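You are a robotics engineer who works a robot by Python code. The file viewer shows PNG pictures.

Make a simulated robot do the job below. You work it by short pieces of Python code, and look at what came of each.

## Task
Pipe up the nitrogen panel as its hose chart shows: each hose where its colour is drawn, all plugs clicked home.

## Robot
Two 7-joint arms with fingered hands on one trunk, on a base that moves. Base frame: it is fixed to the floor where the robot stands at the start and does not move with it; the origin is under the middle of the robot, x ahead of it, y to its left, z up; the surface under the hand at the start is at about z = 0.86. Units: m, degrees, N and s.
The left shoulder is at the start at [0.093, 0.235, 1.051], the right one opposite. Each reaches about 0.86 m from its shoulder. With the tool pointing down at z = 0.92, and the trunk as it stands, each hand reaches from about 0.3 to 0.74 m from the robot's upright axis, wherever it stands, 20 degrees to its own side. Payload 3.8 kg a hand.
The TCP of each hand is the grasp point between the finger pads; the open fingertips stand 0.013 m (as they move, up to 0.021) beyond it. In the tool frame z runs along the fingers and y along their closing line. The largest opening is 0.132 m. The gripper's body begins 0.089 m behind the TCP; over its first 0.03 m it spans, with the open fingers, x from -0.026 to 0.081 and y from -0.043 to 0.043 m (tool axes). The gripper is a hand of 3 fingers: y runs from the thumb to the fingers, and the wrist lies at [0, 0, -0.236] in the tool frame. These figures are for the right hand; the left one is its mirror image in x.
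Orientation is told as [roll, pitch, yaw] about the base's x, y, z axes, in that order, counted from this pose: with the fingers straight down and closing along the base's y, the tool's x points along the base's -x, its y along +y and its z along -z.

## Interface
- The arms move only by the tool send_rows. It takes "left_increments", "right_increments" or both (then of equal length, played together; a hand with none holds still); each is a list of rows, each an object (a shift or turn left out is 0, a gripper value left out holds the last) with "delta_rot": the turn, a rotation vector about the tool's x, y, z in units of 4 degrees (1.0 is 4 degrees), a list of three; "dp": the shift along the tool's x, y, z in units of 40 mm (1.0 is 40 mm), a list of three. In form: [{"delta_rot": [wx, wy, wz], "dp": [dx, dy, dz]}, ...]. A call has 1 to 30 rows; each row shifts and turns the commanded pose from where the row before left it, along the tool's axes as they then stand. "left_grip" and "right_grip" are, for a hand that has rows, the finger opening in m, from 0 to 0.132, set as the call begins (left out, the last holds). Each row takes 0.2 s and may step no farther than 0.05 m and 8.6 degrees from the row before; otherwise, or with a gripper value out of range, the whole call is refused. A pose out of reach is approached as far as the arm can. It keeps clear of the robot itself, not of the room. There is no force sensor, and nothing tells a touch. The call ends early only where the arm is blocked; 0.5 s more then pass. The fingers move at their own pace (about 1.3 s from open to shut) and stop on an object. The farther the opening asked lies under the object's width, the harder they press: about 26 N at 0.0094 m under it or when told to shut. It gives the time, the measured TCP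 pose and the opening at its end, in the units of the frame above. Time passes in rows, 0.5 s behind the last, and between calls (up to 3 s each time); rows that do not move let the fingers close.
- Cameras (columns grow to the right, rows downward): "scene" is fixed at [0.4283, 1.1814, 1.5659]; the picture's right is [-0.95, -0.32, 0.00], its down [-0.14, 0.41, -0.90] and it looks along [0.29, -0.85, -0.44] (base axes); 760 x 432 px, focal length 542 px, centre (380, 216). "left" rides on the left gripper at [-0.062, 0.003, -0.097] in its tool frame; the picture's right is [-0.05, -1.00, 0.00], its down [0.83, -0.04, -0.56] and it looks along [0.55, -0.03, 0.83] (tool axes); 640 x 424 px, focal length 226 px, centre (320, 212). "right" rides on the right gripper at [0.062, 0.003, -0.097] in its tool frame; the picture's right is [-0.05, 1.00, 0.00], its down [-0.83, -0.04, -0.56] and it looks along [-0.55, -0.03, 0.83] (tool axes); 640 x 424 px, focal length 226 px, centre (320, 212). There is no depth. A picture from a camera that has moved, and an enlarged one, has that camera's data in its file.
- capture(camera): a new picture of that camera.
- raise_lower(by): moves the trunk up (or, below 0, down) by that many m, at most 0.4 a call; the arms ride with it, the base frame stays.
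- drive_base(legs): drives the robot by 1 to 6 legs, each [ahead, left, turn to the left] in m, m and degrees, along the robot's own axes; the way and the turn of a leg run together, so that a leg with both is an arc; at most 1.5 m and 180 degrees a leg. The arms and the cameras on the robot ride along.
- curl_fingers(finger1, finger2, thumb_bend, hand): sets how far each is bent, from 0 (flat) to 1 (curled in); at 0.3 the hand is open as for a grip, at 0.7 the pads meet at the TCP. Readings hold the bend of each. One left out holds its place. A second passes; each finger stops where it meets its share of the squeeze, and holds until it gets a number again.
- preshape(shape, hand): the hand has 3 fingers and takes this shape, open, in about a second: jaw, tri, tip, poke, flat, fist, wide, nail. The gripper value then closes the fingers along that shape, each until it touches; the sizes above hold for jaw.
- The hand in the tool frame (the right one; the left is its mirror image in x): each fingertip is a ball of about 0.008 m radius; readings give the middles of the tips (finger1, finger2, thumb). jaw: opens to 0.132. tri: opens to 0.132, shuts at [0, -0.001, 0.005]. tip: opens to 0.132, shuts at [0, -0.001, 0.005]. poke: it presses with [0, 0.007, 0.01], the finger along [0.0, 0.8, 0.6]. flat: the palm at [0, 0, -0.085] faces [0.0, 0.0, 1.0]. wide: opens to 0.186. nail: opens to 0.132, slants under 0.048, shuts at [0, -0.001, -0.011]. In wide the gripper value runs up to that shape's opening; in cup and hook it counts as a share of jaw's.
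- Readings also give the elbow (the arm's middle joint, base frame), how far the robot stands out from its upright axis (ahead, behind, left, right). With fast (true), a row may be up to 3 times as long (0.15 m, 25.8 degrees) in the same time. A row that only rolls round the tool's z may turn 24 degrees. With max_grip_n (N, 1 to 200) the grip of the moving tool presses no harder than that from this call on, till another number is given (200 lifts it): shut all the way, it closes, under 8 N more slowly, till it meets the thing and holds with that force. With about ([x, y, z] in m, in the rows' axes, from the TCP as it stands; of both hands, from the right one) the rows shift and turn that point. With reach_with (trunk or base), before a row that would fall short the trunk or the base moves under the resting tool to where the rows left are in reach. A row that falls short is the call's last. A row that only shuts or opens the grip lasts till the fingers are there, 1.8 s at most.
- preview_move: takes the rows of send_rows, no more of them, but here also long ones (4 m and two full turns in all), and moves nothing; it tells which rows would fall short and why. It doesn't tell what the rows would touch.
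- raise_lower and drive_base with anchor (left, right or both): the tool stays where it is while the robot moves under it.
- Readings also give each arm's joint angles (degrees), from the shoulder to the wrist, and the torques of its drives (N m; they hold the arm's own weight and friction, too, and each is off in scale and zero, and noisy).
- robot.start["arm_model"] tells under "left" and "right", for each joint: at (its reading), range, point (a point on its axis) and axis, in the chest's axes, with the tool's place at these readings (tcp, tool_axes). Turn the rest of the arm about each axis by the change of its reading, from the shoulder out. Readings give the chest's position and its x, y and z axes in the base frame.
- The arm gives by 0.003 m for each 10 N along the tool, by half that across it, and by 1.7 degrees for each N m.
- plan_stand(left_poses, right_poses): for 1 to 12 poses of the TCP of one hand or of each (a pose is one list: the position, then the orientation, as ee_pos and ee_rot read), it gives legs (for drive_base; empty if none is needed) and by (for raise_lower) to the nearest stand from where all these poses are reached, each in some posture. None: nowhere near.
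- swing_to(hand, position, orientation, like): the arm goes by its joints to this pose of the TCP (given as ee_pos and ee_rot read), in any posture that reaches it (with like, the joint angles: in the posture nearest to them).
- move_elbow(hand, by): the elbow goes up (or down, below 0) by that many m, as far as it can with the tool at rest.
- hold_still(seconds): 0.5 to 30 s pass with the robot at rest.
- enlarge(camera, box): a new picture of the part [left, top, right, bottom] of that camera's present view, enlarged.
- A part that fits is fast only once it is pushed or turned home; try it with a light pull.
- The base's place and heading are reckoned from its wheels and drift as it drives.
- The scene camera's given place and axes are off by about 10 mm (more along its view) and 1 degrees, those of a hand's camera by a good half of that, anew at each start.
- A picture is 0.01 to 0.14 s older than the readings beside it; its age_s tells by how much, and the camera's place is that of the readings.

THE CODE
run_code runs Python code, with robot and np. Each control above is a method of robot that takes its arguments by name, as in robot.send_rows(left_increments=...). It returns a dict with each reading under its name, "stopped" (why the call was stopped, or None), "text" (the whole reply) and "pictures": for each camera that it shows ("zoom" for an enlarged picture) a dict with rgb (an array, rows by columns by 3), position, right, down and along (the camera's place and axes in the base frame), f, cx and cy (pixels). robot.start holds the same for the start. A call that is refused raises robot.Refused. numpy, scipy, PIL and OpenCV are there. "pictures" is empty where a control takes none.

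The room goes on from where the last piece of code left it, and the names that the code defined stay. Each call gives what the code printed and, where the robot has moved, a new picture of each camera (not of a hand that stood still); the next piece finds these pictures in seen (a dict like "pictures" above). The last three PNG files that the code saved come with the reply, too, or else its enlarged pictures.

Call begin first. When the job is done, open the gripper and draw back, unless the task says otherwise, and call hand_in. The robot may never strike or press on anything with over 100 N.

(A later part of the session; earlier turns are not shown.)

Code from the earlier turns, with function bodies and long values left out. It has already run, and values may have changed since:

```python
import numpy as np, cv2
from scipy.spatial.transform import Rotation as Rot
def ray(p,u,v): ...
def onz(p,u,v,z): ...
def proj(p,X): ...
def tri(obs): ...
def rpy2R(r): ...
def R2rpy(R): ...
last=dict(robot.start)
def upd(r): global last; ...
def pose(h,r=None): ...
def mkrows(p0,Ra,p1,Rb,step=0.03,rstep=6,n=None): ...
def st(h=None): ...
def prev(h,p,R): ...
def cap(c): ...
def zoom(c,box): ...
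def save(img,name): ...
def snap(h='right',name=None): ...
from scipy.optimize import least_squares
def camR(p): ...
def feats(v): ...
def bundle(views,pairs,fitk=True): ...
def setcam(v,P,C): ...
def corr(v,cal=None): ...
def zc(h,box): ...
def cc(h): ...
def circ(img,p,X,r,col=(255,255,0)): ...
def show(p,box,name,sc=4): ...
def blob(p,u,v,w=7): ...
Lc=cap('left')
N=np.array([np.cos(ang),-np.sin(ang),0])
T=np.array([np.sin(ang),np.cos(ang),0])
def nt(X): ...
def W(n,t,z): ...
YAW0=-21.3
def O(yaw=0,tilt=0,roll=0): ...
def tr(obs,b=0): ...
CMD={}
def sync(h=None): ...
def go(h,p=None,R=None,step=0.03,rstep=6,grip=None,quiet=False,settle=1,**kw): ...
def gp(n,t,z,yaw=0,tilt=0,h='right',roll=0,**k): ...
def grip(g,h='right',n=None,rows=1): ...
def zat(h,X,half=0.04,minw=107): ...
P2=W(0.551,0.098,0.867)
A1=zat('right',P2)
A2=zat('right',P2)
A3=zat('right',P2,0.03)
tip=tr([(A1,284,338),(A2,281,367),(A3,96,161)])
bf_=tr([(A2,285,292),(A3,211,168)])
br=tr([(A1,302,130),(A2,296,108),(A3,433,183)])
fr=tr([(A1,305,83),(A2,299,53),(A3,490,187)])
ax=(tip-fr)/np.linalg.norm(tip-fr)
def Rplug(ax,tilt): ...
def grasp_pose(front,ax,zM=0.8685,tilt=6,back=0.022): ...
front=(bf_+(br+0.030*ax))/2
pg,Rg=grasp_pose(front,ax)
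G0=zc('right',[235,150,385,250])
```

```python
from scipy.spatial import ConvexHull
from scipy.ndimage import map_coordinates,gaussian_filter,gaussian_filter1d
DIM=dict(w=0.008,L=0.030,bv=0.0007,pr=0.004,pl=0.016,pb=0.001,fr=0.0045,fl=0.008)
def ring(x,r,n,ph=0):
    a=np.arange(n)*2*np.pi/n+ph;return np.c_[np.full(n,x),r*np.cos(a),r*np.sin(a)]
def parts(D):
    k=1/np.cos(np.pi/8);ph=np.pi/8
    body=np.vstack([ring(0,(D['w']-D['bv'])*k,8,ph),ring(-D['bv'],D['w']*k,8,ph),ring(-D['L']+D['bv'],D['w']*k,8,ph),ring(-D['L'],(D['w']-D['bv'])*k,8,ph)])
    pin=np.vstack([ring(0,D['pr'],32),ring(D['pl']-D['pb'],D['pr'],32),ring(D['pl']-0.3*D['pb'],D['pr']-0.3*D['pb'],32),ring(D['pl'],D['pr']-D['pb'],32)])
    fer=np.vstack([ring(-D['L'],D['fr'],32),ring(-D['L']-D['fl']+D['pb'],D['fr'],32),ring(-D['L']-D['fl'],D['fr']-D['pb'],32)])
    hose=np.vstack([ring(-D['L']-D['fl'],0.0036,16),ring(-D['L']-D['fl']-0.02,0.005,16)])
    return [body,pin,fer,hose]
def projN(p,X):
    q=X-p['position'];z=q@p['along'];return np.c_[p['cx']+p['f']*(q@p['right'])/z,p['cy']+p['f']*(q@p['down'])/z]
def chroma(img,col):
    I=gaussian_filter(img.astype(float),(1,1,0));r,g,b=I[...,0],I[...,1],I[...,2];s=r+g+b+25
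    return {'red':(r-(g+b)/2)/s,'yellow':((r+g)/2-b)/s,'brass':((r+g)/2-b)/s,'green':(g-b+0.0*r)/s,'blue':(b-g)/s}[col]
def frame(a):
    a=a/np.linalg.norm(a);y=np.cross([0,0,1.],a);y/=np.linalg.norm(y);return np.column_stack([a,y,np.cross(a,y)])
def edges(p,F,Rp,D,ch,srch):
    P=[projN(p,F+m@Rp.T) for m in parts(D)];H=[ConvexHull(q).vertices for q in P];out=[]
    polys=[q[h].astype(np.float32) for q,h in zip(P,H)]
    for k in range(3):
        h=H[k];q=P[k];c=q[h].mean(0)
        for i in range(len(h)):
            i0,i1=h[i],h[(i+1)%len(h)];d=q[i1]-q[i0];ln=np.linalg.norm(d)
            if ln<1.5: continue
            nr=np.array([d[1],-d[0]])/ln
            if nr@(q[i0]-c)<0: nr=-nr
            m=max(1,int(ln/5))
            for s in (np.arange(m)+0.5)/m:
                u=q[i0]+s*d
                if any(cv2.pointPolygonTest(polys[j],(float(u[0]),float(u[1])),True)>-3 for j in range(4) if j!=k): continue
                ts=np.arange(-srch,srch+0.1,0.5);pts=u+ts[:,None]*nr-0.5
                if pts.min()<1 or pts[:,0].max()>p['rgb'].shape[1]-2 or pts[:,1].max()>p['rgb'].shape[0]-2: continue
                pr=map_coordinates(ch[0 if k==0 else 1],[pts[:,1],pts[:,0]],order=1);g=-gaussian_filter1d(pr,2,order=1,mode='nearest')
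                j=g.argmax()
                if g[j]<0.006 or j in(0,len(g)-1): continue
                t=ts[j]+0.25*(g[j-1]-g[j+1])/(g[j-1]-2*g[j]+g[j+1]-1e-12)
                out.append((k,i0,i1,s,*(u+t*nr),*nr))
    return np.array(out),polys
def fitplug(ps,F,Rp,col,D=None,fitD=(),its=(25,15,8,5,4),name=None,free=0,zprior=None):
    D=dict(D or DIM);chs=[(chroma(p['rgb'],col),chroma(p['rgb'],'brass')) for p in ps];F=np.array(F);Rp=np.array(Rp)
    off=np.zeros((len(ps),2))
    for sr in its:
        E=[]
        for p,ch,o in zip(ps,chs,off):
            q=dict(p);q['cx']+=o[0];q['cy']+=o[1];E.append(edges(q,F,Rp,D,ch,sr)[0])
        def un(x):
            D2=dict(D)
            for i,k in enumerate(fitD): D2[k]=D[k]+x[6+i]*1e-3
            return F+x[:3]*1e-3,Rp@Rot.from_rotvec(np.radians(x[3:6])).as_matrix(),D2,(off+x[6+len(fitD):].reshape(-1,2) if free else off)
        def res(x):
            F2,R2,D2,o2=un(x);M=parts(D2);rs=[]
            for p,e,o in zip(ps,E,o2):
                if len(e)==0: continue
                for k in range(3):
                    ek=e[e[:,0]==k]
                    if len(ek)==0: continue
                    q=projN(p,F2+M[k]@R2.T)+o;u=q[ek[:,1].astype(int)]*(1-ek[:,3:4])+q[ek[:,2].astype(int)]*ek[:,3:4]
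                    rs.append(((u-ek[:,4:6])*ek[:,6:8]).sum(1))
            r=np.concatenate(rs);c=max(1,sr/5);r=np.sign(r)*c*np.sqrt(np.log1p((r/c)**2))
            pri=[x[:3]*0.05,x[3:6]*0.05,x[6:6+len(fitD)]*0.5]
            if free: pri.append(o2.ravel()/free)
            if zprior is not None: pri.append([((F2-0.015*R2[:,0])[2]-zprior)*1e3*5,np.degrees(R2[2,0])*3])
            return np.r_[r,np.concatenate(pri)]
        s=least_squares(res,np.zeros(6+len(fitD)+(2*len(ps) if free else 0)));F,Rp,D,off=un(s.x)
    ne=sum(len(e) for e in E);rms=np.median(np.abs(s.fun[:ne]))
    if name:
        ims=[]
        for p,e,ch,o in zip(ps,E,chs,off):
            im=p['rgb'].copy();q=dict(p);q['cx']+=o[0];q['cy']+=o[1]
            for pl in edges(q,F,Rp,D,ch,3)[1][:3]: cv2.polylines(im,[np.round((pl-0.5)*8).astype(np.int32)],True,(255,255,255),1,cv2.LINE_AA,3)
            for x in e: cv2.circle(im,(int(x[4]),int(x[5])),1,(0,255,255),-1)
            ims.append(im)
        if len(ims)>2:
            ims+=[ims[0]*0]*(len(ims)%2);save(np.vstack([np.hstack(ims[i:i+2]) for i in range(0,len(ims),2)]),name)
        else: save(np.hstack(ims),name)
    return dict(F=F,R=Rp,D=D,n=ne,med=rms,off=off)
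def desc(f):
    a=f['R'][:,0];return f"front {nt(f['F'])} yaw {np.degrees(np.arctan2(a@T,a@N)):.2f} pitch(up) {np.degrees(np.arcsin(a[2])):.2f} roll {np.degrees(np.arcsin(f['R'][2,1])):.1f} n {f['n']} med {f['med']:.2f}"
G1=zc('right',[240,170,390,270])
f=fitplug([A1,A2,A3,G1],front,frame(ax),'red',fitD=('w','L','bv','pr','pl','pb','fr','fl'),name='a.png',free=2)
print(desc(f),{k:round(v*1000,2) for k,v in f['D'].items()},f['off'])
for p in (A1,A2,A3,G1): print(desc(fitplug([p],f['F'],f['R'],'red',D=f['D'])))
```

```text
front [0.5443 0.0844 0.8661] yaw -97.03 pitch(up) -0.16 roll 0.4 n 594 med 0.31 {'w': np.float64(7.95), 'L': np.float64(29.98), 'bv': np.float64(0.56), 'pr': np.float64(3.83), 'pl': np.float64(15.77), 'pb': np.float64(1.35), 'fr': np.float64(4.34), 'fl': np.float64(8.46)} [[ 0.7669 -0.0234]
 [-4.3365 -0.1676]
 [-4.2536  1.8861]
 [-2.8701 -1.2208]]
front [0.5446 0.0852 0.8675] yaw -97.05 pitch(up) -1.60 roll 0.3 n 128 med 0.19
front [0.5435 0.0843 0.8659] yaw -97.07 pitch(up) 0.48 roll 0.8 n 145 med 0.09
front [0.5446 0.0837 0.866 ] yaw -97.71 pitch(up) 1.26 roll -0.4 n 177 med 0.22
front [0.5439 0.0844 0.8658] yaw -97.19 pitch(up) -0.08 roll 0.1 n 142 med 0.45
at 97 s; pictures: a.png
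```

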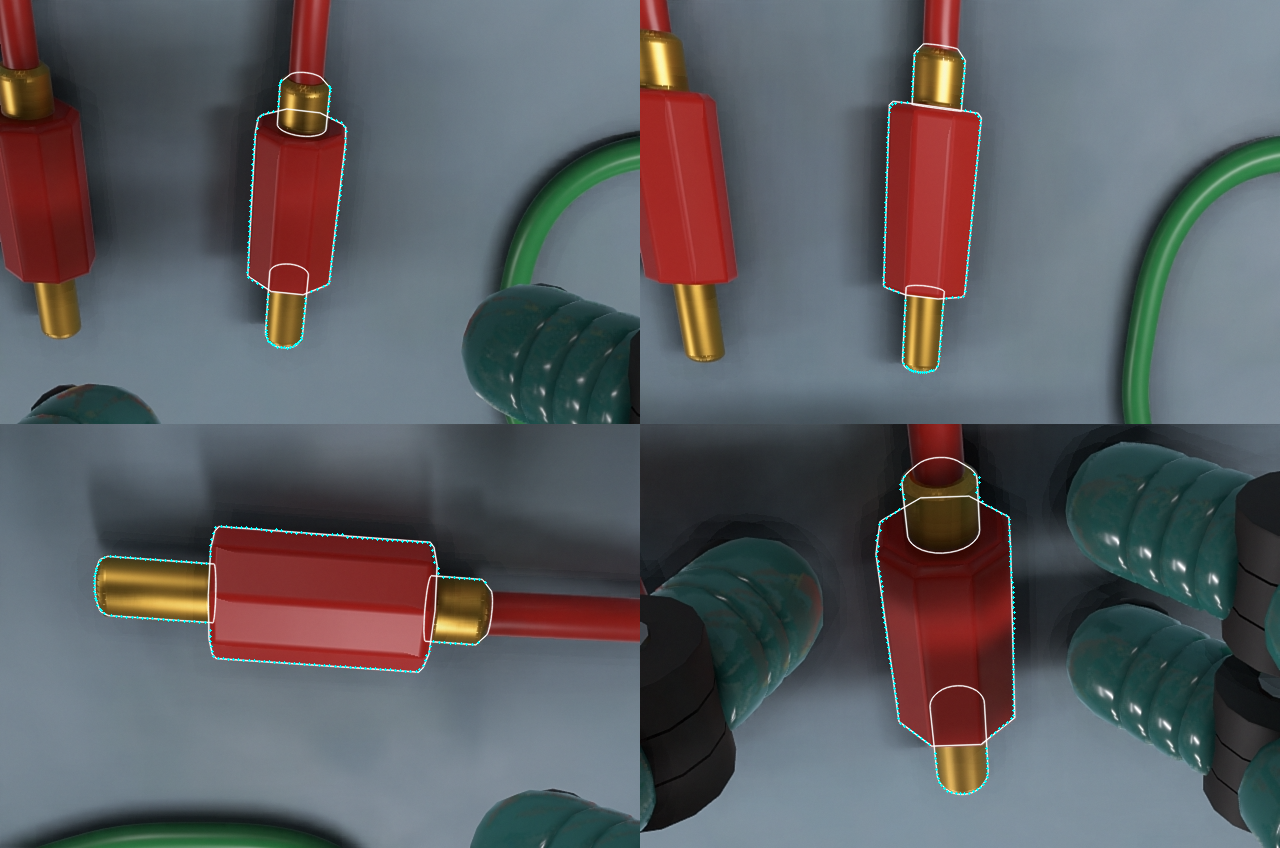

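```python
DIM=f['D'];PL=f
def intool(f,p):
    Ft=p['R'].T@(f['F']-p['tcp']);a=p['R'].T@f['R'][:,0]
    print('in tool: front',np.round(Ft*1000,1),'tip',np.round((Ft+a*0.016)*1000,1),'yaw',round(np.degrees(np.arctan2(a[1],-a[0])),2),'nose-down',round(np.degrees(np.arcsin(a[2])),2))
    return Ft,p['R'].T@f['R']
BOX=[240,170,390,270]
intool(fitplug([G1],f['F'],f['R'],'red'),G1)
go('right',CMD['right'][0]+[0,0,-0.0025]+0.0005*ax,None,settle=3)
G1=zc('right',BOX);f1=fitplug([G1],f['F'],f['R'],'red');print(desc(f1));intool(f1,G1)
grip(0.0,rows=4)
G2=zc('right',BOX);f2=fitplug([G2],f['F'],f['R'],'red',name='a.png');print(desc(f2));intool(f2,G2)
```

```text
in tool: front [-20.8   0.   11.4] tip [-36.8  -0.1  13. ] yaw -0.29 nose-down 5.84
  err mm [ 1.7 -0.4  3.9] deg [ 0.2 -0.6 -0.1] gap 0.0311
front [0.5444 0.0839 0.8659] yaw -97.13 pitch(up) 0.02 roll 0.2 n 142 med 0.44
in tool: front [-20.9  -0.5  11. ] tip [-36.8  -0.6  12.5] yaw -0.27 nose-down 5.68
gap 0.0146 [[0.0121, 0.0121, 0.0045], [-0.0115, 0.0129, 0.004], [-0.0003, -0.013, 0.0027]] [0.69, 0.67, 0.66]
front [0.5438 0.0841 0.8661] yaw -102.23 pitch(up) 0.07 roll -4.5 n 103 med 0.51
in tool: front [-22.   -1.5  10.2] tip [-37.8  -3.   11.7] yaw -5.4 nose-down 5.53
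at 100 s; pictures: scene, right, a.png
```

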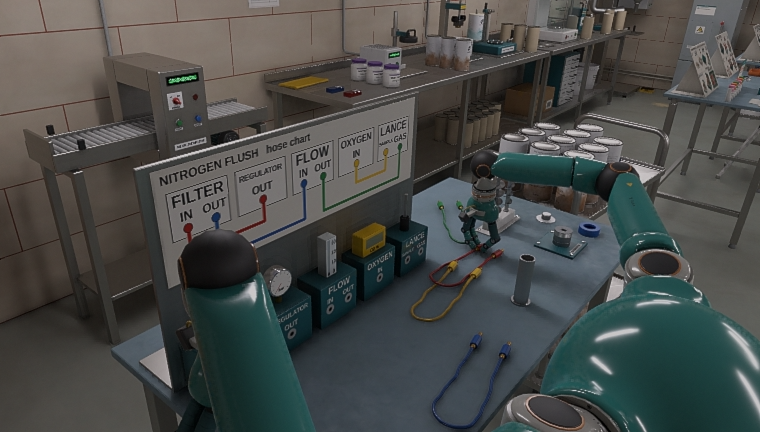

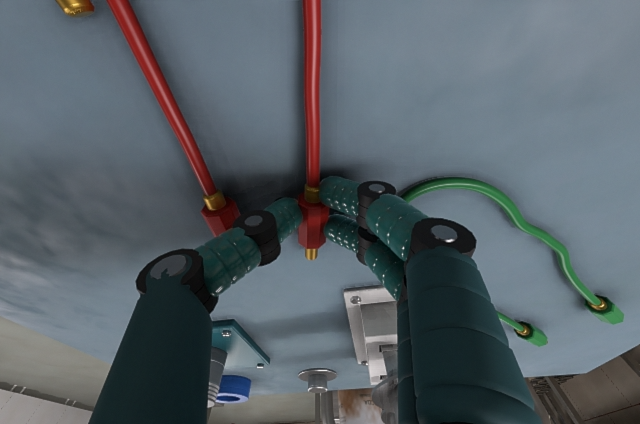

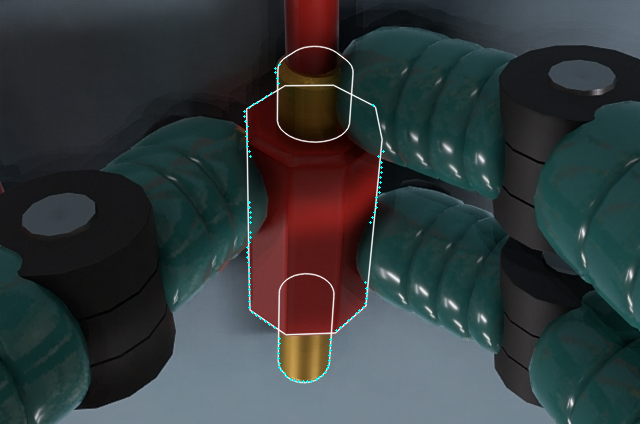

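```python
def inhand(col,f0,name='a.png',h='right',its=(20,12,8,5,4)):
    p=zc(h,BOX);f=fitplug([p],p['tcp']+p['R']@f0[0],p['R']@f0[1],col,name=name,its=its);print(desc(f),'gap',last[h+'_finger_gap']);return intool(f,p)
H=intool(f2,G2)
go('right',CMD['right'][0]+[0,0,0.012],None,step=0.004)
H=inhand('red',H,None)
go('right',CMD['right'][0]+[0,0,0.05],None,step=0.012)
H=inhand('red',H)
save(zoom('scene',[430,190,540,290])['rgb'],'b.png')
print(last['right_fingertips'])
```

```text
in tool: front [-22.   -1.5  10.2] tip [-37.8  -3.   11.7] yaw -5.4 nose-down 5.53
  err mm [-0.2  0.2 -0.4] deg [ 0.1 -0.1 -0.2] gap 0.0136
front [0.5413 0.0833 0.8751] yaw -102.13 pitch(up) 1.41 roll -4.6 n 105 med 0.34 gap 0.0136
in tool: front [-22.3  -1.6  10.7] tip [-38.2  -3.   11.9] yaw -5.34 nose-down 4.44
  err mm [-0.4 -0.5  0.6] deg [ 0.1 -0.1 -0.2] gap 0.0135
front [0.5414 0.0824 0.9247] yaw -102.23 pitch(up) 2.19 roll -4.2 n 106 med 0.20 gap 0.0135
in tool: front [-22.8  -1.6  10.9] tip [-38.7  -3.1  12. ] yaw -5.4 nose-down 3.66
[[0.0121, 0.0121, 0.0045], [-0.0125, 0.0129, 0.0047], [0.0004, -0.0137, 0.0033]]
at 103 s; pictures: scene, right, a.png, b.png
```

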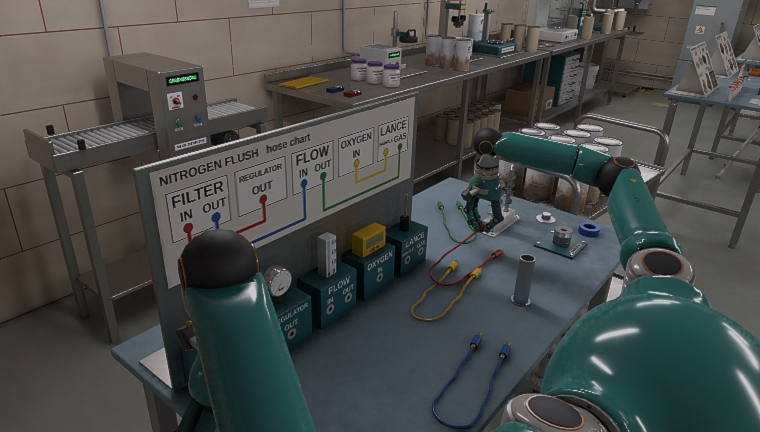

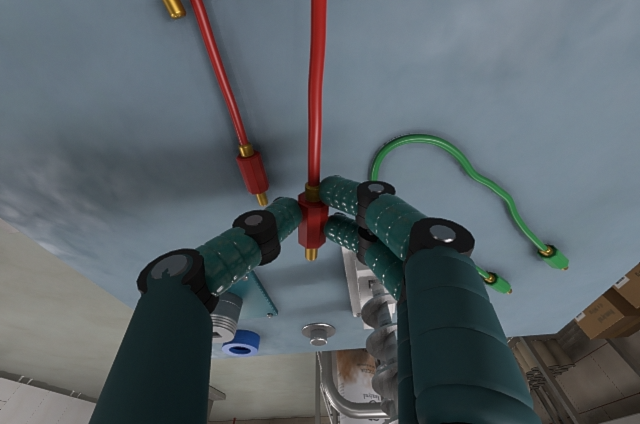

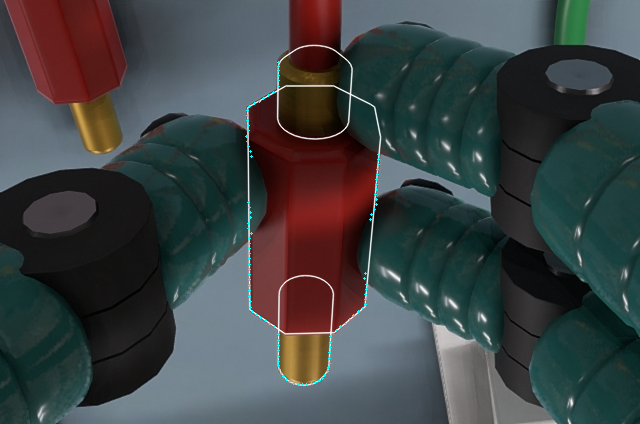

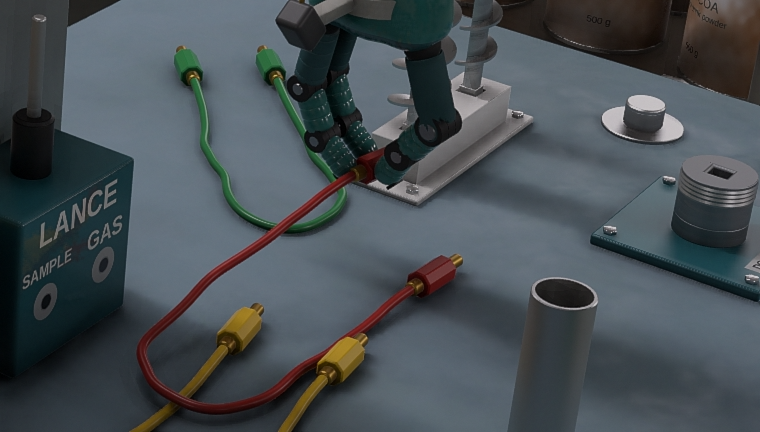

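```python
gp(0.54,0.12,1.03,-90,15,step=0.02)
gp(0.52,0.22,1.12,-60,22,step=0.02)
save(zoom('scene',[380,140,600,340])['rgb'],'a.png')
gp(0.52,0.36,1.14,-35,25,step=0.02)
save(zoom('scene',[340,140,560,340])['rgb'],'b.png')
```

```text
err mm [0.4 0.9 2.2] deg [0.2 0.  0.1] gap 0.0136
right nt [0.5404 0.1209 1.0322] rot [  0.  -14.8 -89.9] q [129.0, 84.4, -76.8, 80.9, 91.0, -113.7, 22.7]
  err mm [ 0.7 -1.1  1.4] deg [0.2 0.1 0.1] gap 0.0133
right nt [0.5207 0.2189 1.1214] rot [  0.  -21.8 -59.9] q [149.9, 79.2, -86.5, 91.7, 96.6, -115.3, 9.5]
  err mm [-0.2  0.   1.1] deg [-0.   0.1  0.1] gap 0.0133
right nt [0.5198 0.36   1.1411] rot [ -0.1 -24.9 -34.9] q [151.9, 65.9, -80.6, 94.9, 99.5, -110.9, 3.8]
at 109 s; pictures: scene, right, a.png, b.png
```

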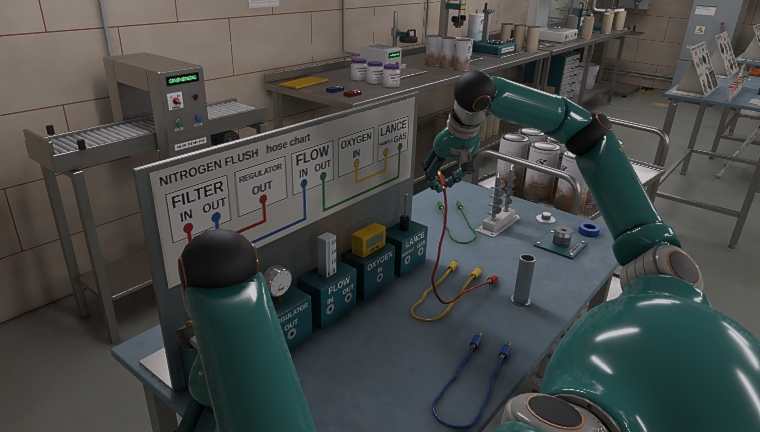

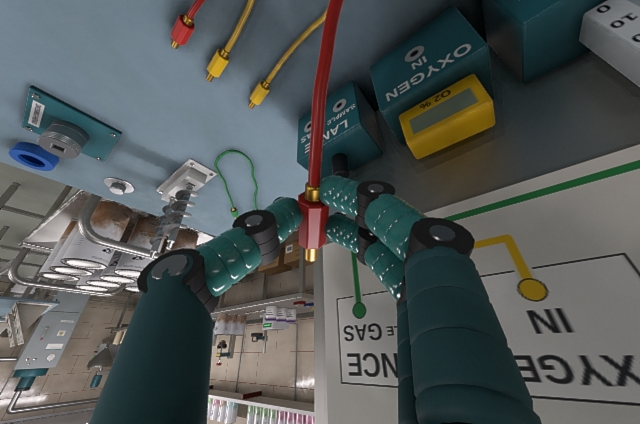

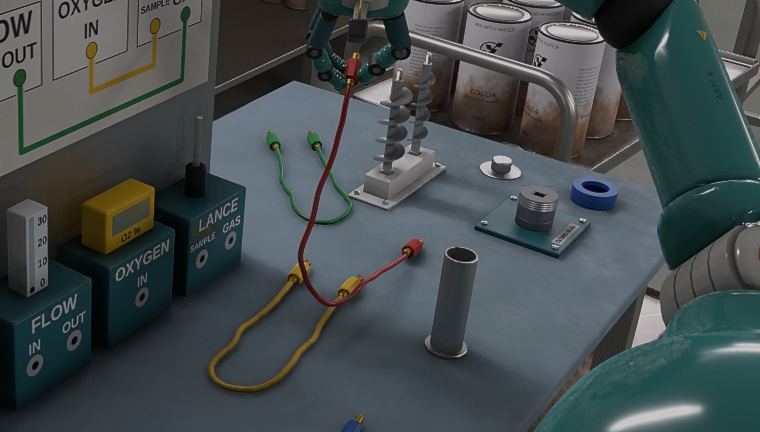

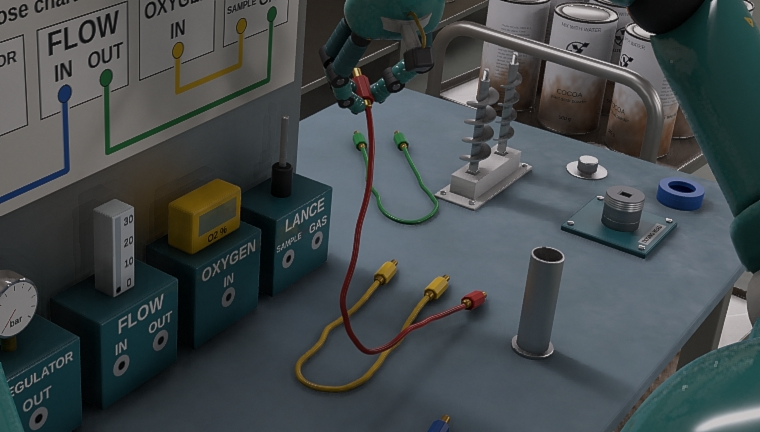

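```python
o,d=ray(Lc,388,190)
for y in (0.11,0.15,0.18): print('knee',o+d*(y-o[1])/d[1])
L2=cap('left');print('leg foot',nt(onz(L2,347,91,0)),nt(onz(L2,345,97,0)),'corner',nt(onz(L2,369,202,0.858)))
save(zoom('left',[300,40,520,300])['rgb'],'a.png')
print(robot.plan_stand(right_poses=[list(W(0.6,0.87,0.905))+[0,-6,-20.5],list(W(0.6,0.706,0.905))+[0,-6,-20.5],list(W(0.5,0.55,0.875))+[0,-6,-110]])['text'])
```

```text
knee [0.108  0.11   0.3333]
knee [0.1348 0.15   0.4097]
knee [0.155 0.18  0.467]
leg foot [0.314  0.8862 0.    ] [0.2892 0.8925 0.    ] corner [0.242 0.929 0.858]
legs: [[0.075, 0.075, 0.0], [0.0, 0.0, 30.0]]
by: 0.0
at 109 s; pictures: scene, a.png
```

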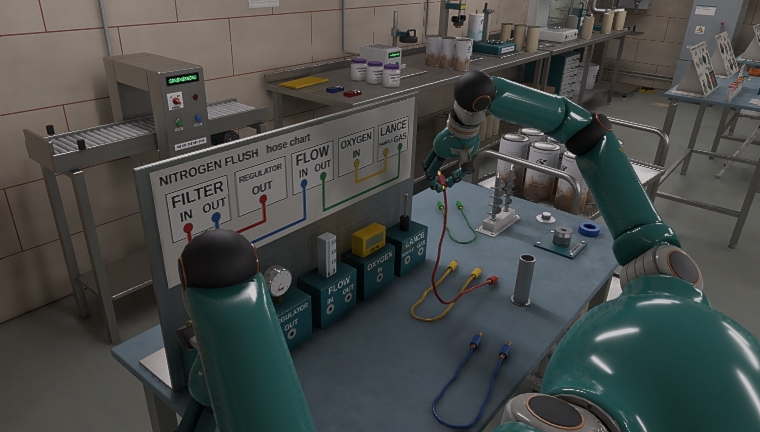

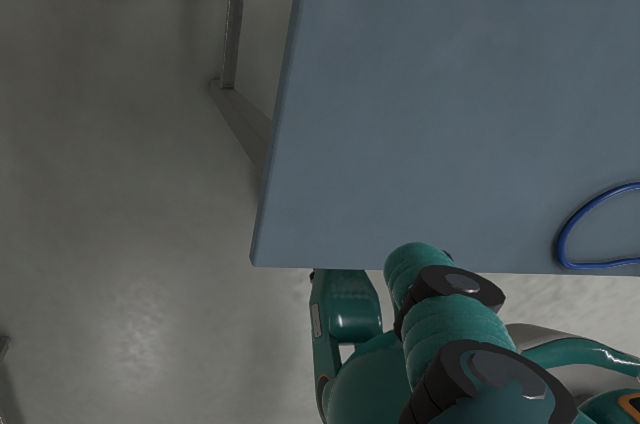

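```python
print('appliance',nt(onz(L2,137,165,0)),nt(onz(L2,130,145,0)),nt(onz(L2,55,143,0.5)),'shelf',nt(onz(L2,217,246,0)),nt(onz(L2,251,360,0)))
gp(0.42,0.88,1.06,0,10,h='left')
r=upd(robot.drive_base(legs=[[0,0.20,0]]));sync();print(r['robot x, y, heading'],r['stands out'])
save(zoom('scene',[300,140,560,400])['rgb'],'a.png')
r=upd(robot.drive_base(legs=[[0,0.18,0]]));sync();print(r['robot x, y, heading'])
print(nt(pose('right')[0]))
```

```text
appliance [-0.0972  1.9788  0.    ] [0.0119 1.9717 0.    ] [0.1823 1.7734 0.5   ] shelf [-0.6667  1.6642  0.    ] [-2.33    1.6274  0.    ]
  err mm [-1.  -0.3  0.5] deg [ 0.2  0.2 -0.1] gap 0.132
left nt [0.419  0.8797 1.0605] rot [ 0.2 -9.8 -0.1] q [118.2, 99.8, -49.8, 114.7, -67.4, 108.4, -40.6]
[0.2706, 0.7034, -20.9] [0.559, 0.28, 0.593, 0.446]
[0.3325, 0.8729, -21.0]
[0.5198 0.7436 1.1401]
at 116 s; pictures: scene, right, left, a.png
```

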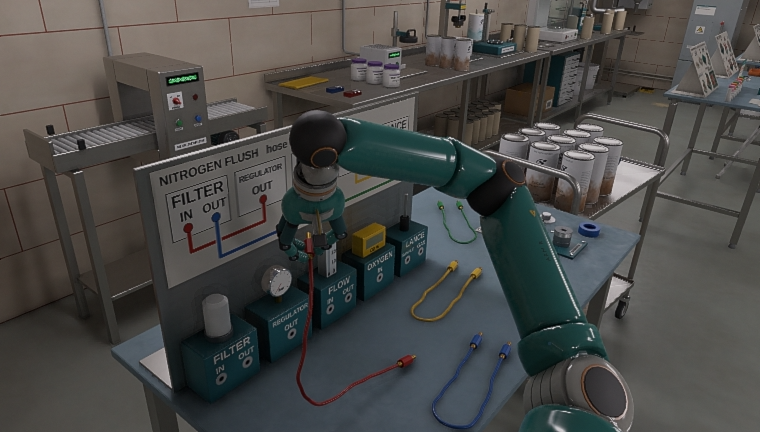

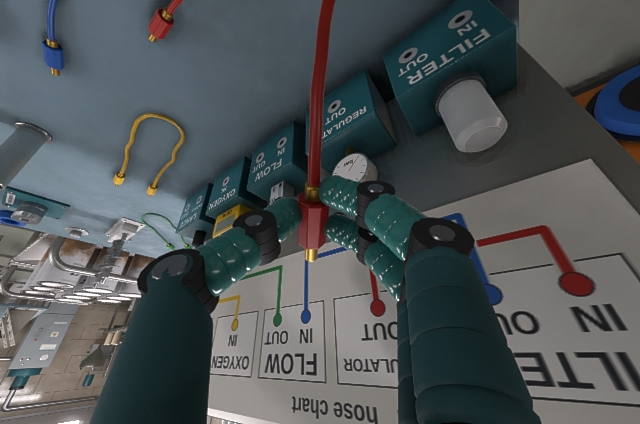

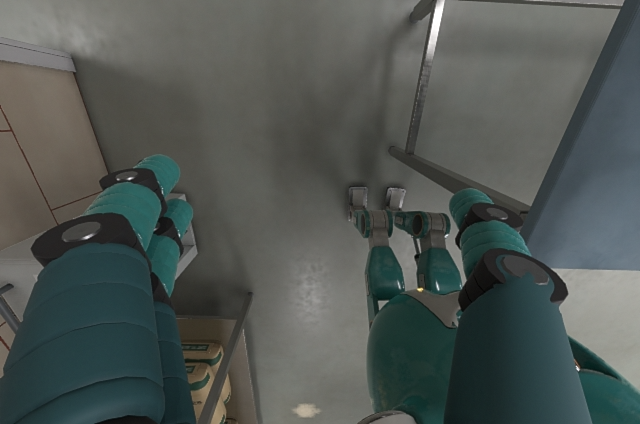

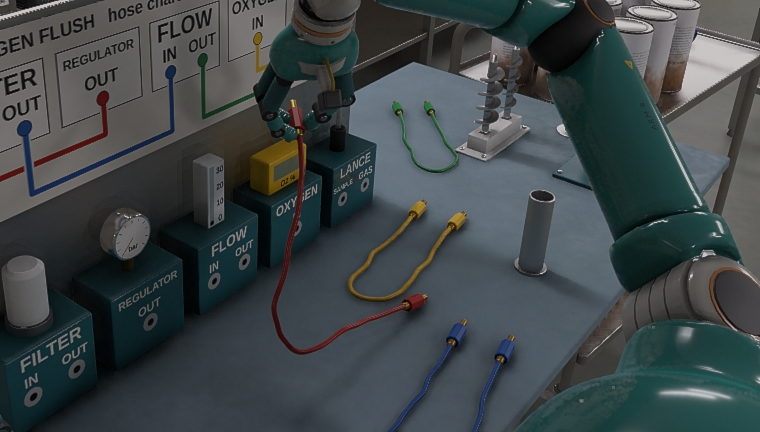

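```python
gp(0.52,0.82,1.03,-10,15,step=0.02)
gp(0.55,0.84,0.97,0,8,step=0.02,settle=3)
Q=[cc('right')]
gp(0.55,0.89,0.94,0,6,step=0.02,settle=3)
Q.append(cc('right'))
save(Q[0]['rgb'],'a.png')
```

```text
err mm [-0.7  1.6 -0.4] deg [ 0.2 -0.2 -0. ] gap 0.0133
right nt [0.5193 0.8216 1.0296] rot [  0.2 -15.2 -10.1] q [139.4, 62.5, -78.2, 101.9, 101.9, -95.7, -9.3]
  err mm [-2.4  1.2 -0.9] deg [-0.3  0.1 -0.1] gap 0.0133
right nt [0.5476 0.8412 0.9691] rot [-0.3 -7.9 -0.1] q [132.2, 56.8, -79.9, 93.0, 101.7, -91.5, -24.0]
  err mm [-1.4 -0.1 -0.4] deg [ 0.   0.  -0.1] gap 0.0133
right nt [0.5486 0.8899 0.9396] rot [ 0.  -6.  -0.1] q [130.3, 48.6, -80.1, 88.3, 100.8, -90.1, -21.1]
at 121 s; pictures: scene, right, a.png
```

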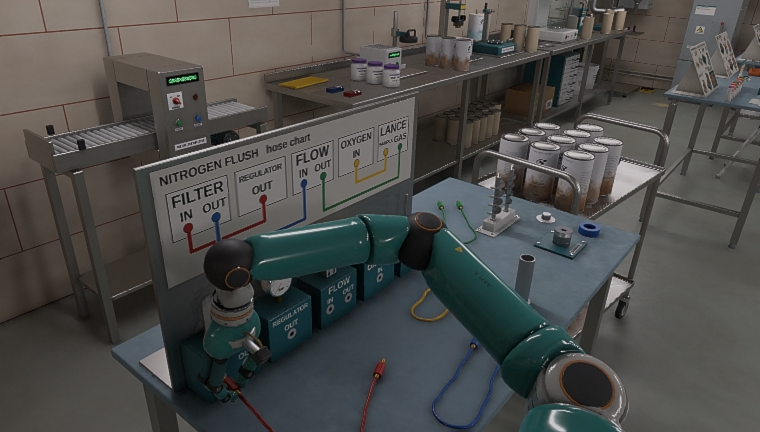

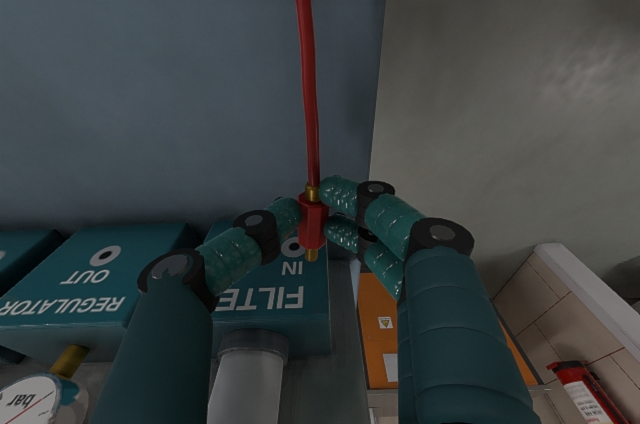

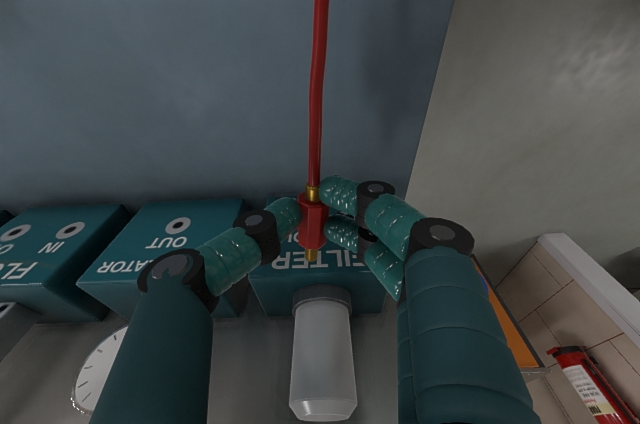

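```python
FACE=-20.45
def fn(): 
    a=np.radians(FACE);return np.array([np.cos(a),np.sin(a),0]),np.array([-np.sin(a),np.cos(a),0])
RAD=[0.011,0.0043]
def fitring(ps,C,fitR=False,its=(25,14,8,4,4),name=None,free=0,nprior=None,zprior=None):
    C=np.array(C);rad=list(RAD);n_,t_=fn();th=np.linspace(0,2*np.pi,72,endpoint=False)
    U=np.outer(np.cos(th),t_)+np.outer(np.sin(th),[0,0,1]);off=np.zeros((len(ps),2))
    G=[gaussian_filter(p['rgb'].astype(float),(1,1,0)) for p in ps]
    for sr in its:
        E=[]
        for p,I,o in zip(ps,G,off):
            e=[]
            for k in ([0] if sr>8 else [0,1]):
                q=projN(p,C+rad[k]*U)+o;tg=np.roll(q,-1,0)-np.roll(q,1,0);nr=np.c_[tg[:,1],-tg[:,0]];nr/=np.linalg.norm(nr,axis=1)[:,None]
                nr*=np.sign(((q-q.mean(0))*nr).sum(1))[:,None]
                for i in range(72):
                    ts=np.arange(-sr,sr+0.1,0.5);pts=q[i]+ts[:,None]*nr[i]-0.5
                    if pts.min()<5 or pts[:,0].max()>I.shape[1]-6 or pts[:,1].max()>I.shape[0]-6: continue
                    pr=map_coordinates(I[...,0],[pts[:,1],pts[:,0]],order=1);g=gaussian_filter1d(pr,2,order=1,mode='nearest')*(-1 if k==0 else 1)
                    j=g.argmax()
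                    if g[j]<1.0 or j in (0,len(g)-1): continue
                    t=ts[j]+0.25*(g[j-1]-g[j+1])/(g[j-1]-2*g[j]+g[j+1]-1e-12);u=q[i]+t*nr[i]
                    a=u-(4 if k==0 else -4)*nr[i];b=u+(4 if k==0 else -4)*nr[i]
                    ca=I[int(a[1]),int(a[0])];cb=I[int(b[1]),int(b[0])]
                    if (ca.max()-ca.min())/ca.mean()>0.22: continue
                    if k==0 and not(cb[1]>1.3*cb[0] and cb[2]>1.3*cb[0]): continue
                    e.append((k,i,*u,*nr[i]))
            E.append(np.array(e).reshape(-1,6))
        def un(x): return C+x[:3]*1e-3,(np.array(rad)+x[3:5]*1e-3*fitR),(off+x[5:].reshape(-1,2) if free else off)
        def res(x):
            C2,r2,o2=un(x);rs=[]
            for p,e,o in zip(ps,E,o2):
                q=projN(p,C2+r2[e[:,0].astype(int)][:,None]*U[e[:,1].astype(int)])+o;rs.append(((q-e[:,2:4])*e[:,4:6]).sum(1)*np.where(e[:,0]==0,1,0.5))
            r=np.concatenate(rs);c=max(1,sr/5);r=np.sign(r)*c*np.sqrt(np.log1p((r/c)**2))
            return np.r_[r,x[:3]*0.05,x[3:5]*0.5,(o2.ravel()/free if free else []),([(C2[2]-zprior)*1e3*3] if zprior else [])]
        s=least_squares(res,np.zeros(5+(2*len(ps) if free else 0)));C,rad,off=un(s.x)
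    ne=sum(len(e) for e in E)
    print('ring',nt(C),'rad',np.round(np.array(rad)*1e3,2),'n',[len(e) for e in E],'med',round(np.median(np.abs(s.fun[:ne])),2),off.ravel().round(1) if free else '')
    if name:
        ims=[]
        for p,e,o in zip(ps,E,off):
            im=np.clip(p['rgb']*1.6,0,255).astype(np.uint8)
            for r_ in rad: cv2.polylines(im,[np.round((projN(p,C+r_*U)+o-0.5)*8).astype(np.int32)],True,(255,255,0),1,cv2.LINE_AA,3)
            for x in e: cv2.circle(im,(int(x[2]),int(x[3])),1,(255,0,255),-1)
            ims.append(im)
        if len(ims)>2:
            ims+=[ims[0]*0]*(len(ims)%2);save(np.vstack([np.hstack(ims[i:i+2]) for i in range(0,len(ims),2)]),name)
        else: save(np.hstack(ims),name)
    return C,rad
Creg=tr([(Q[0],178,226),(Q[1],106,255)],5)
C0=Creg+W(-0.0024,0.164,0)
Z=[]
for a in [(0.545,0.85,0.915,0,6),(0.545,0.895,0.91,8,6),(0.555,0.87,0.908,5,4)]:
    gp(*a,step=0.015,settle=3);Z.append(zat('right',C0,0.025))
C,rad=fitring(Z,C0,True,name='a.png',free=2)
```

```text
[0.6182 0.7067 0.8977] [[0.2, 0.4], [-0.2, -0.4]]
  err mm [-1.7  0.4 -1. ] deg [-0.1  0.3  0.1] gap 0.0133
right nt [0.5433 0.8504 0.914 ] rot [-0.1 -5.7  0.1] q [128.9, 55.0, -82.9, 94.5, 100.4, -86.9, -22.2]
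  err mm [-0.3  1.7 -1.3] deg [ 0.1  0.  -0.2] gap 0.0133
right nt [0.5447 0.8967 0.9087] rot [ 0.1 -6.   7.8] q [128.6, 48.4, -81.7, 90.8, 99.3, -86.5, -27.1]
  err mm [-1.   0.6  0.5] deg [ 0.  -0.2  0.3] gap 0.0133
right nt [0.554  0.8706 0.9085] rot [-0.  -4.2  5.3] q [127.4, 50.4, -81.5, 88.4, 100.5, -88.1, -29.1]
ring [0.6188 0.8696 0.8958] rad [11.41  4.61] n [144, 144, 144] med 0.34 [-0.7 -4.8 -0.   3.  -0.2  4.5]
at 125 s; pictures: scene, right, a.png
```

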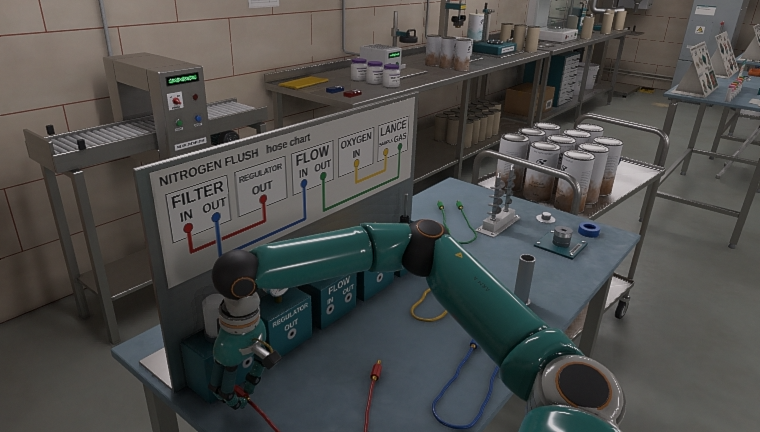

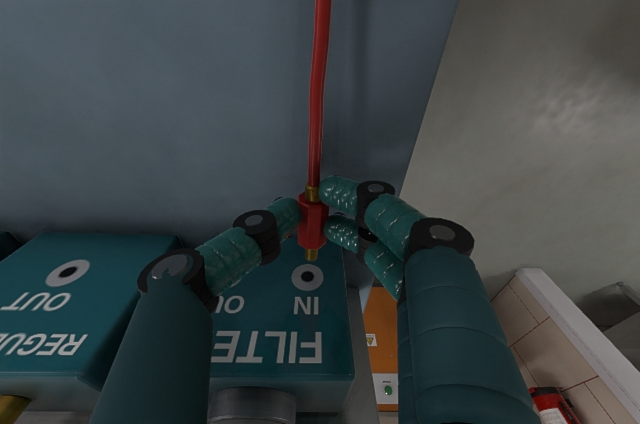

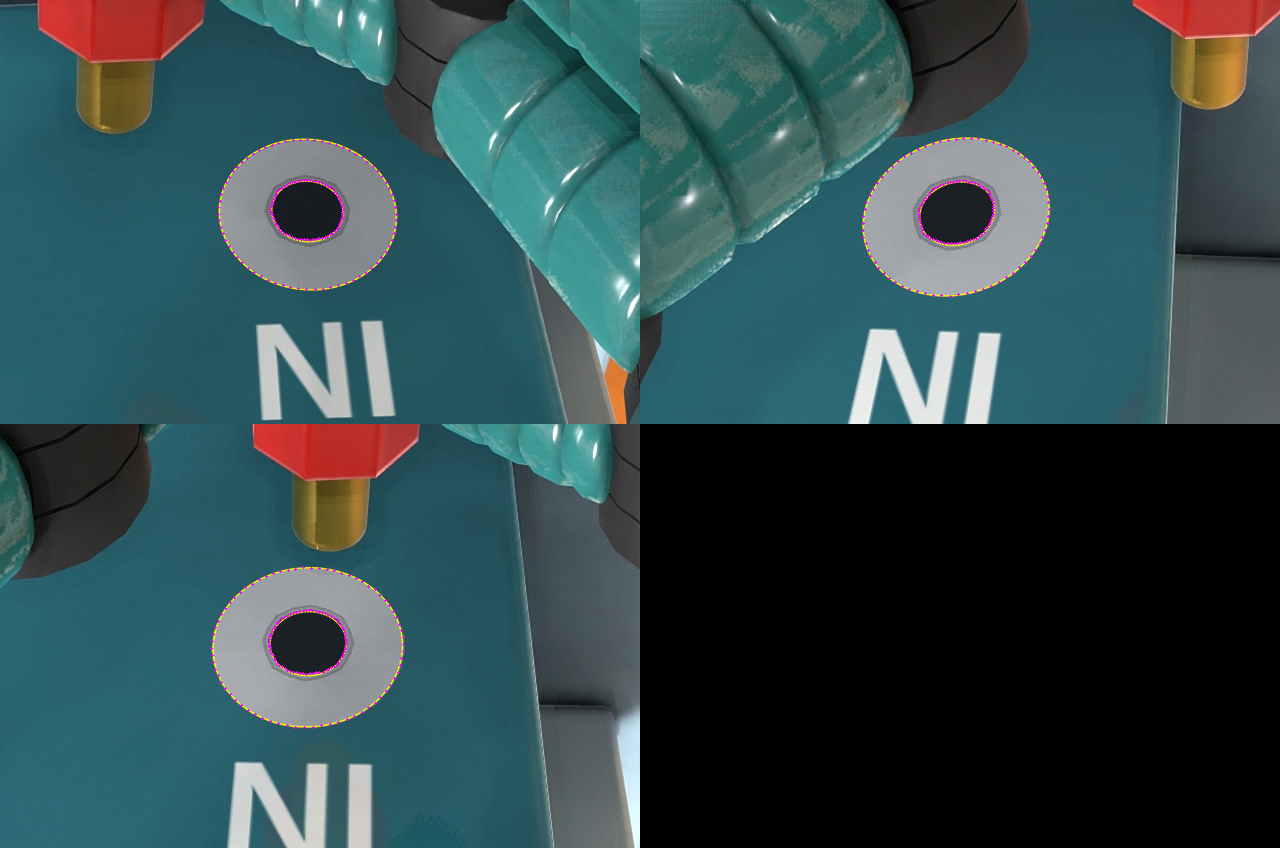

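```python
C,rad=fitring(Z,C,True,free=2,zprior=0.8977)
for z_ in Z: fitring([z_],C,True,zprior=0.8977)
H=inhand('red',H,None)
def plugpose(H,tip,pitch=0,yaw=0):
    # tool pose that puts the pin tip at `tip`, axis along the face normal, with no roll of the tool
    a=H[1][:,0];n_,t_=fn()
    def res(x):
        R=rpy2R([0,x[0],x[1]]);b=R@a;return [np.degrees(np.arcsin(b[2]))-pitch,np.degrees(np.arctan2(b@t_,b@n_))-yaw]
    x=least_squares(res,[-6,FACE]).x;R=rpy2R([0,x[0],x[1]])
    return tip-R@(H[0]+0.016*a),R
n_,t_=fn()
SK=C.copy()
p,R=plugpose(H,SK-0.008*n_);print(nt(p),R2rpy(R)-[0,0,YAW0])
go('right',p,R,step=0.006,settle=3)
def look(col,H,SK,name='a.png',box=[250,190,375,290]):
    box=[240,180,400,286]
    p=zc('right',box);f=fitplug([p],p['tcp']+p['R']@H[0],p['R']@H[1],col,its=(14,8,5,4),name='_p.png');H2=intool(f,p);print(desc(f))
    tip=f['F']+0.016*f['R'][:,0];n_,t_=fn();d=tip-SK
    print('tip - socket (n,t,z) mm',np.round([d@n_*1e3,d@t_*1e3,d[2]*1e3],2))
    return p,f,H2
pz,fz,H=look('red',H,SK)
RAD[:]=rad
Cz,_=fitring([pz],SK,name='a.png',its=(10,6,4,4));tipz=fz['F']+0.016*fz['R'][:,0];print('rel',nt(tipz-Cz)*1e3)
save(np.clip(zoom('scene',[185,350,275,410])['rgb']*2.0,0,255),'b.png')
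```

```text
ring [0.6164 0.8697 0.8975] rad [11.21  4.53] n [144, 144, 144] med 0.33 [-2.9 -4.9  2.5  2.4 -0.7  4.9]
ring [0.615  0.8692 0.8977] rad [11.13  4.5 ] n [144] med 0.3 
ring [0.6165 0.87   0.8977] rad [11.19  4.52] n [144] med 0.34 
ring [0.617  0.8696 0.8977] rad [11.25  4.54] n [144] med 0.34 
front [0.5777 0.8717 0.9004] yaw -0.11 pitch(up) 0.98 roll -5.0 n 108 med 0.64 gap 0.0133
in tool: front [-22.4  -1.5   9.8] tip [-38.3  -3.   10.6] yaw -5.41 nose-down 3.15
[0.5695 0.8683 0.906 ] [-0.     -3.1647  6.2509]
  err mm [-2.1  0.1  0.2] deg [ 0.  -0.1 -0.1] gap 0.0133
in tool: front [-21.9  -1.5   9.4] tip [-37.8  -3.   10.7] yaw -5.54 nose-down 4.59
front [0.5907 0.8692 0.8979] yaw 0.68 pitch(up) -1.27 roll -2.5 n 104 med 0.60
tip - socket (n,t,z) mm [-9.68 -0.15  0.04]
ring [0.6167 0.8692 0.8975] rad [11.21  4.53] n [132] med 0.21 
rel [-10.0318   0.1738   0.0477]
at 127 s; pictures: scene, right, _p.png, a.png, b.png
```

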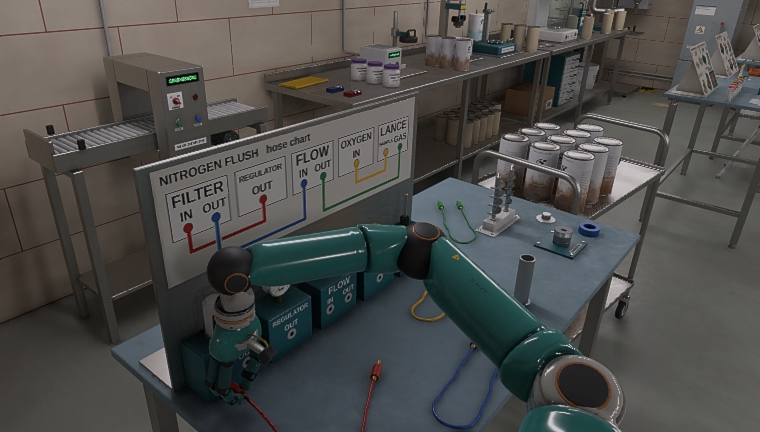

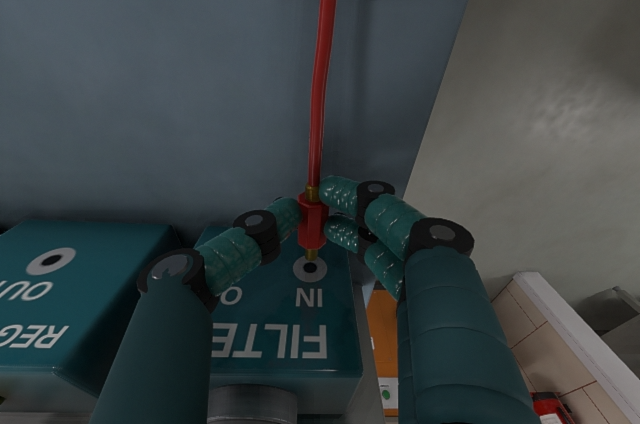

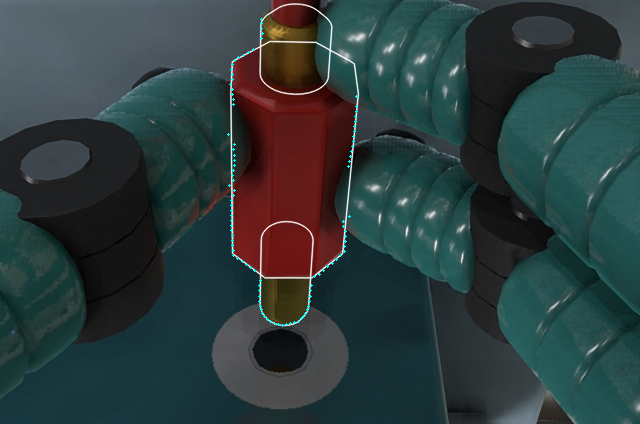

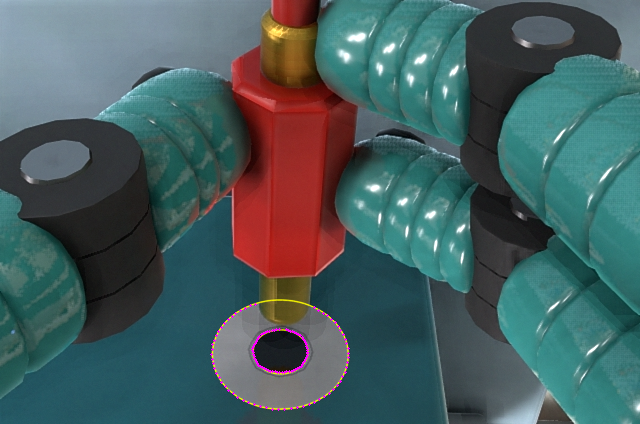

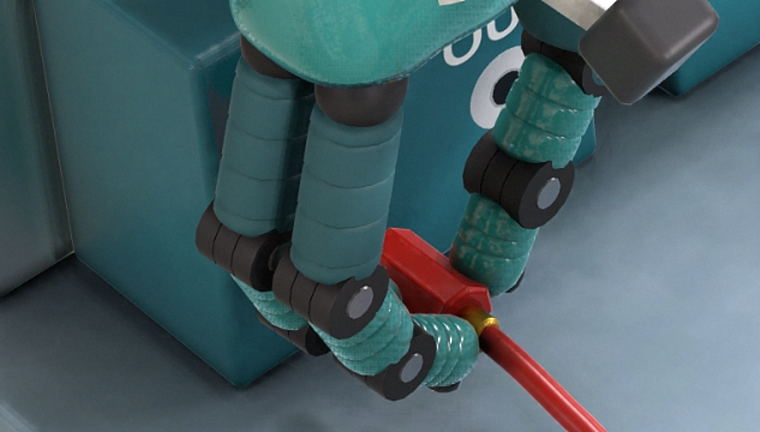

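```python
def adv(dn=0,dt=0,dz=0,step=0.002,settle=2):
    n_,t_=fn();r=go('right',CMD['right'][0]+(dn*n_+dt*t_+np.array([0,0,dz]))*1e-3,None,step=step,settle=settle)
    print('  torques',r['right_joint torques'])
def relp(H,p=None):
    p=p or cc('right');a=p['R']@H[1][:,0];tip=p['tcp']+p['R']@H[0]+0.016*a;n_,t_=fn();d=tip-SK
    print('  tip-socket',np.round([d@n_*1e3,d@t_*1e3,d[2]*1e3],2))
def bright(p,g=1.7): return np.clip(p['rgb']*g,0,255)
B2=[255,190,370,290]
adv(8,0,0.3);relp(H);i1=zc('right',B2)
adv(4);relp(H);i2=zc('right',B2)
adv(3);relp(H);i3=zc('right',B2)
save(np.hstack([bright(i1),bright(i2),bright(i3)]),'a.png')
```

```text
err mm [-0.4  2.3  0. ] deg [ 0.  -0.1 -0.1] gap 0.0133
  torques [19.74, 5.09, 7.04, -0.4, -0.03, 0.08, 0.04]
  tip-socket [-1.53  1.58 -0.04]
  err mm [ 0. -0.  1.] deg [ 0.  -0.1 -0.1] gap 0.0133
  torques [20.22, 4.71, 7.19, -1.34, -0.23, 0.04, -0.05]
  tip-socket [3.6  0.15 1.31]
  err mm [-2.3  0.2  0.1] deg [ 0.  -0.1 -0.2] gap 0.0129
  torques [20.03, 5.82, 7.59, -1.76, -0.79, 0.59, -0.03]
  tip-socket [4.46 0.34 0.28]
at 130 s; pictures: scene, right, a.png
```

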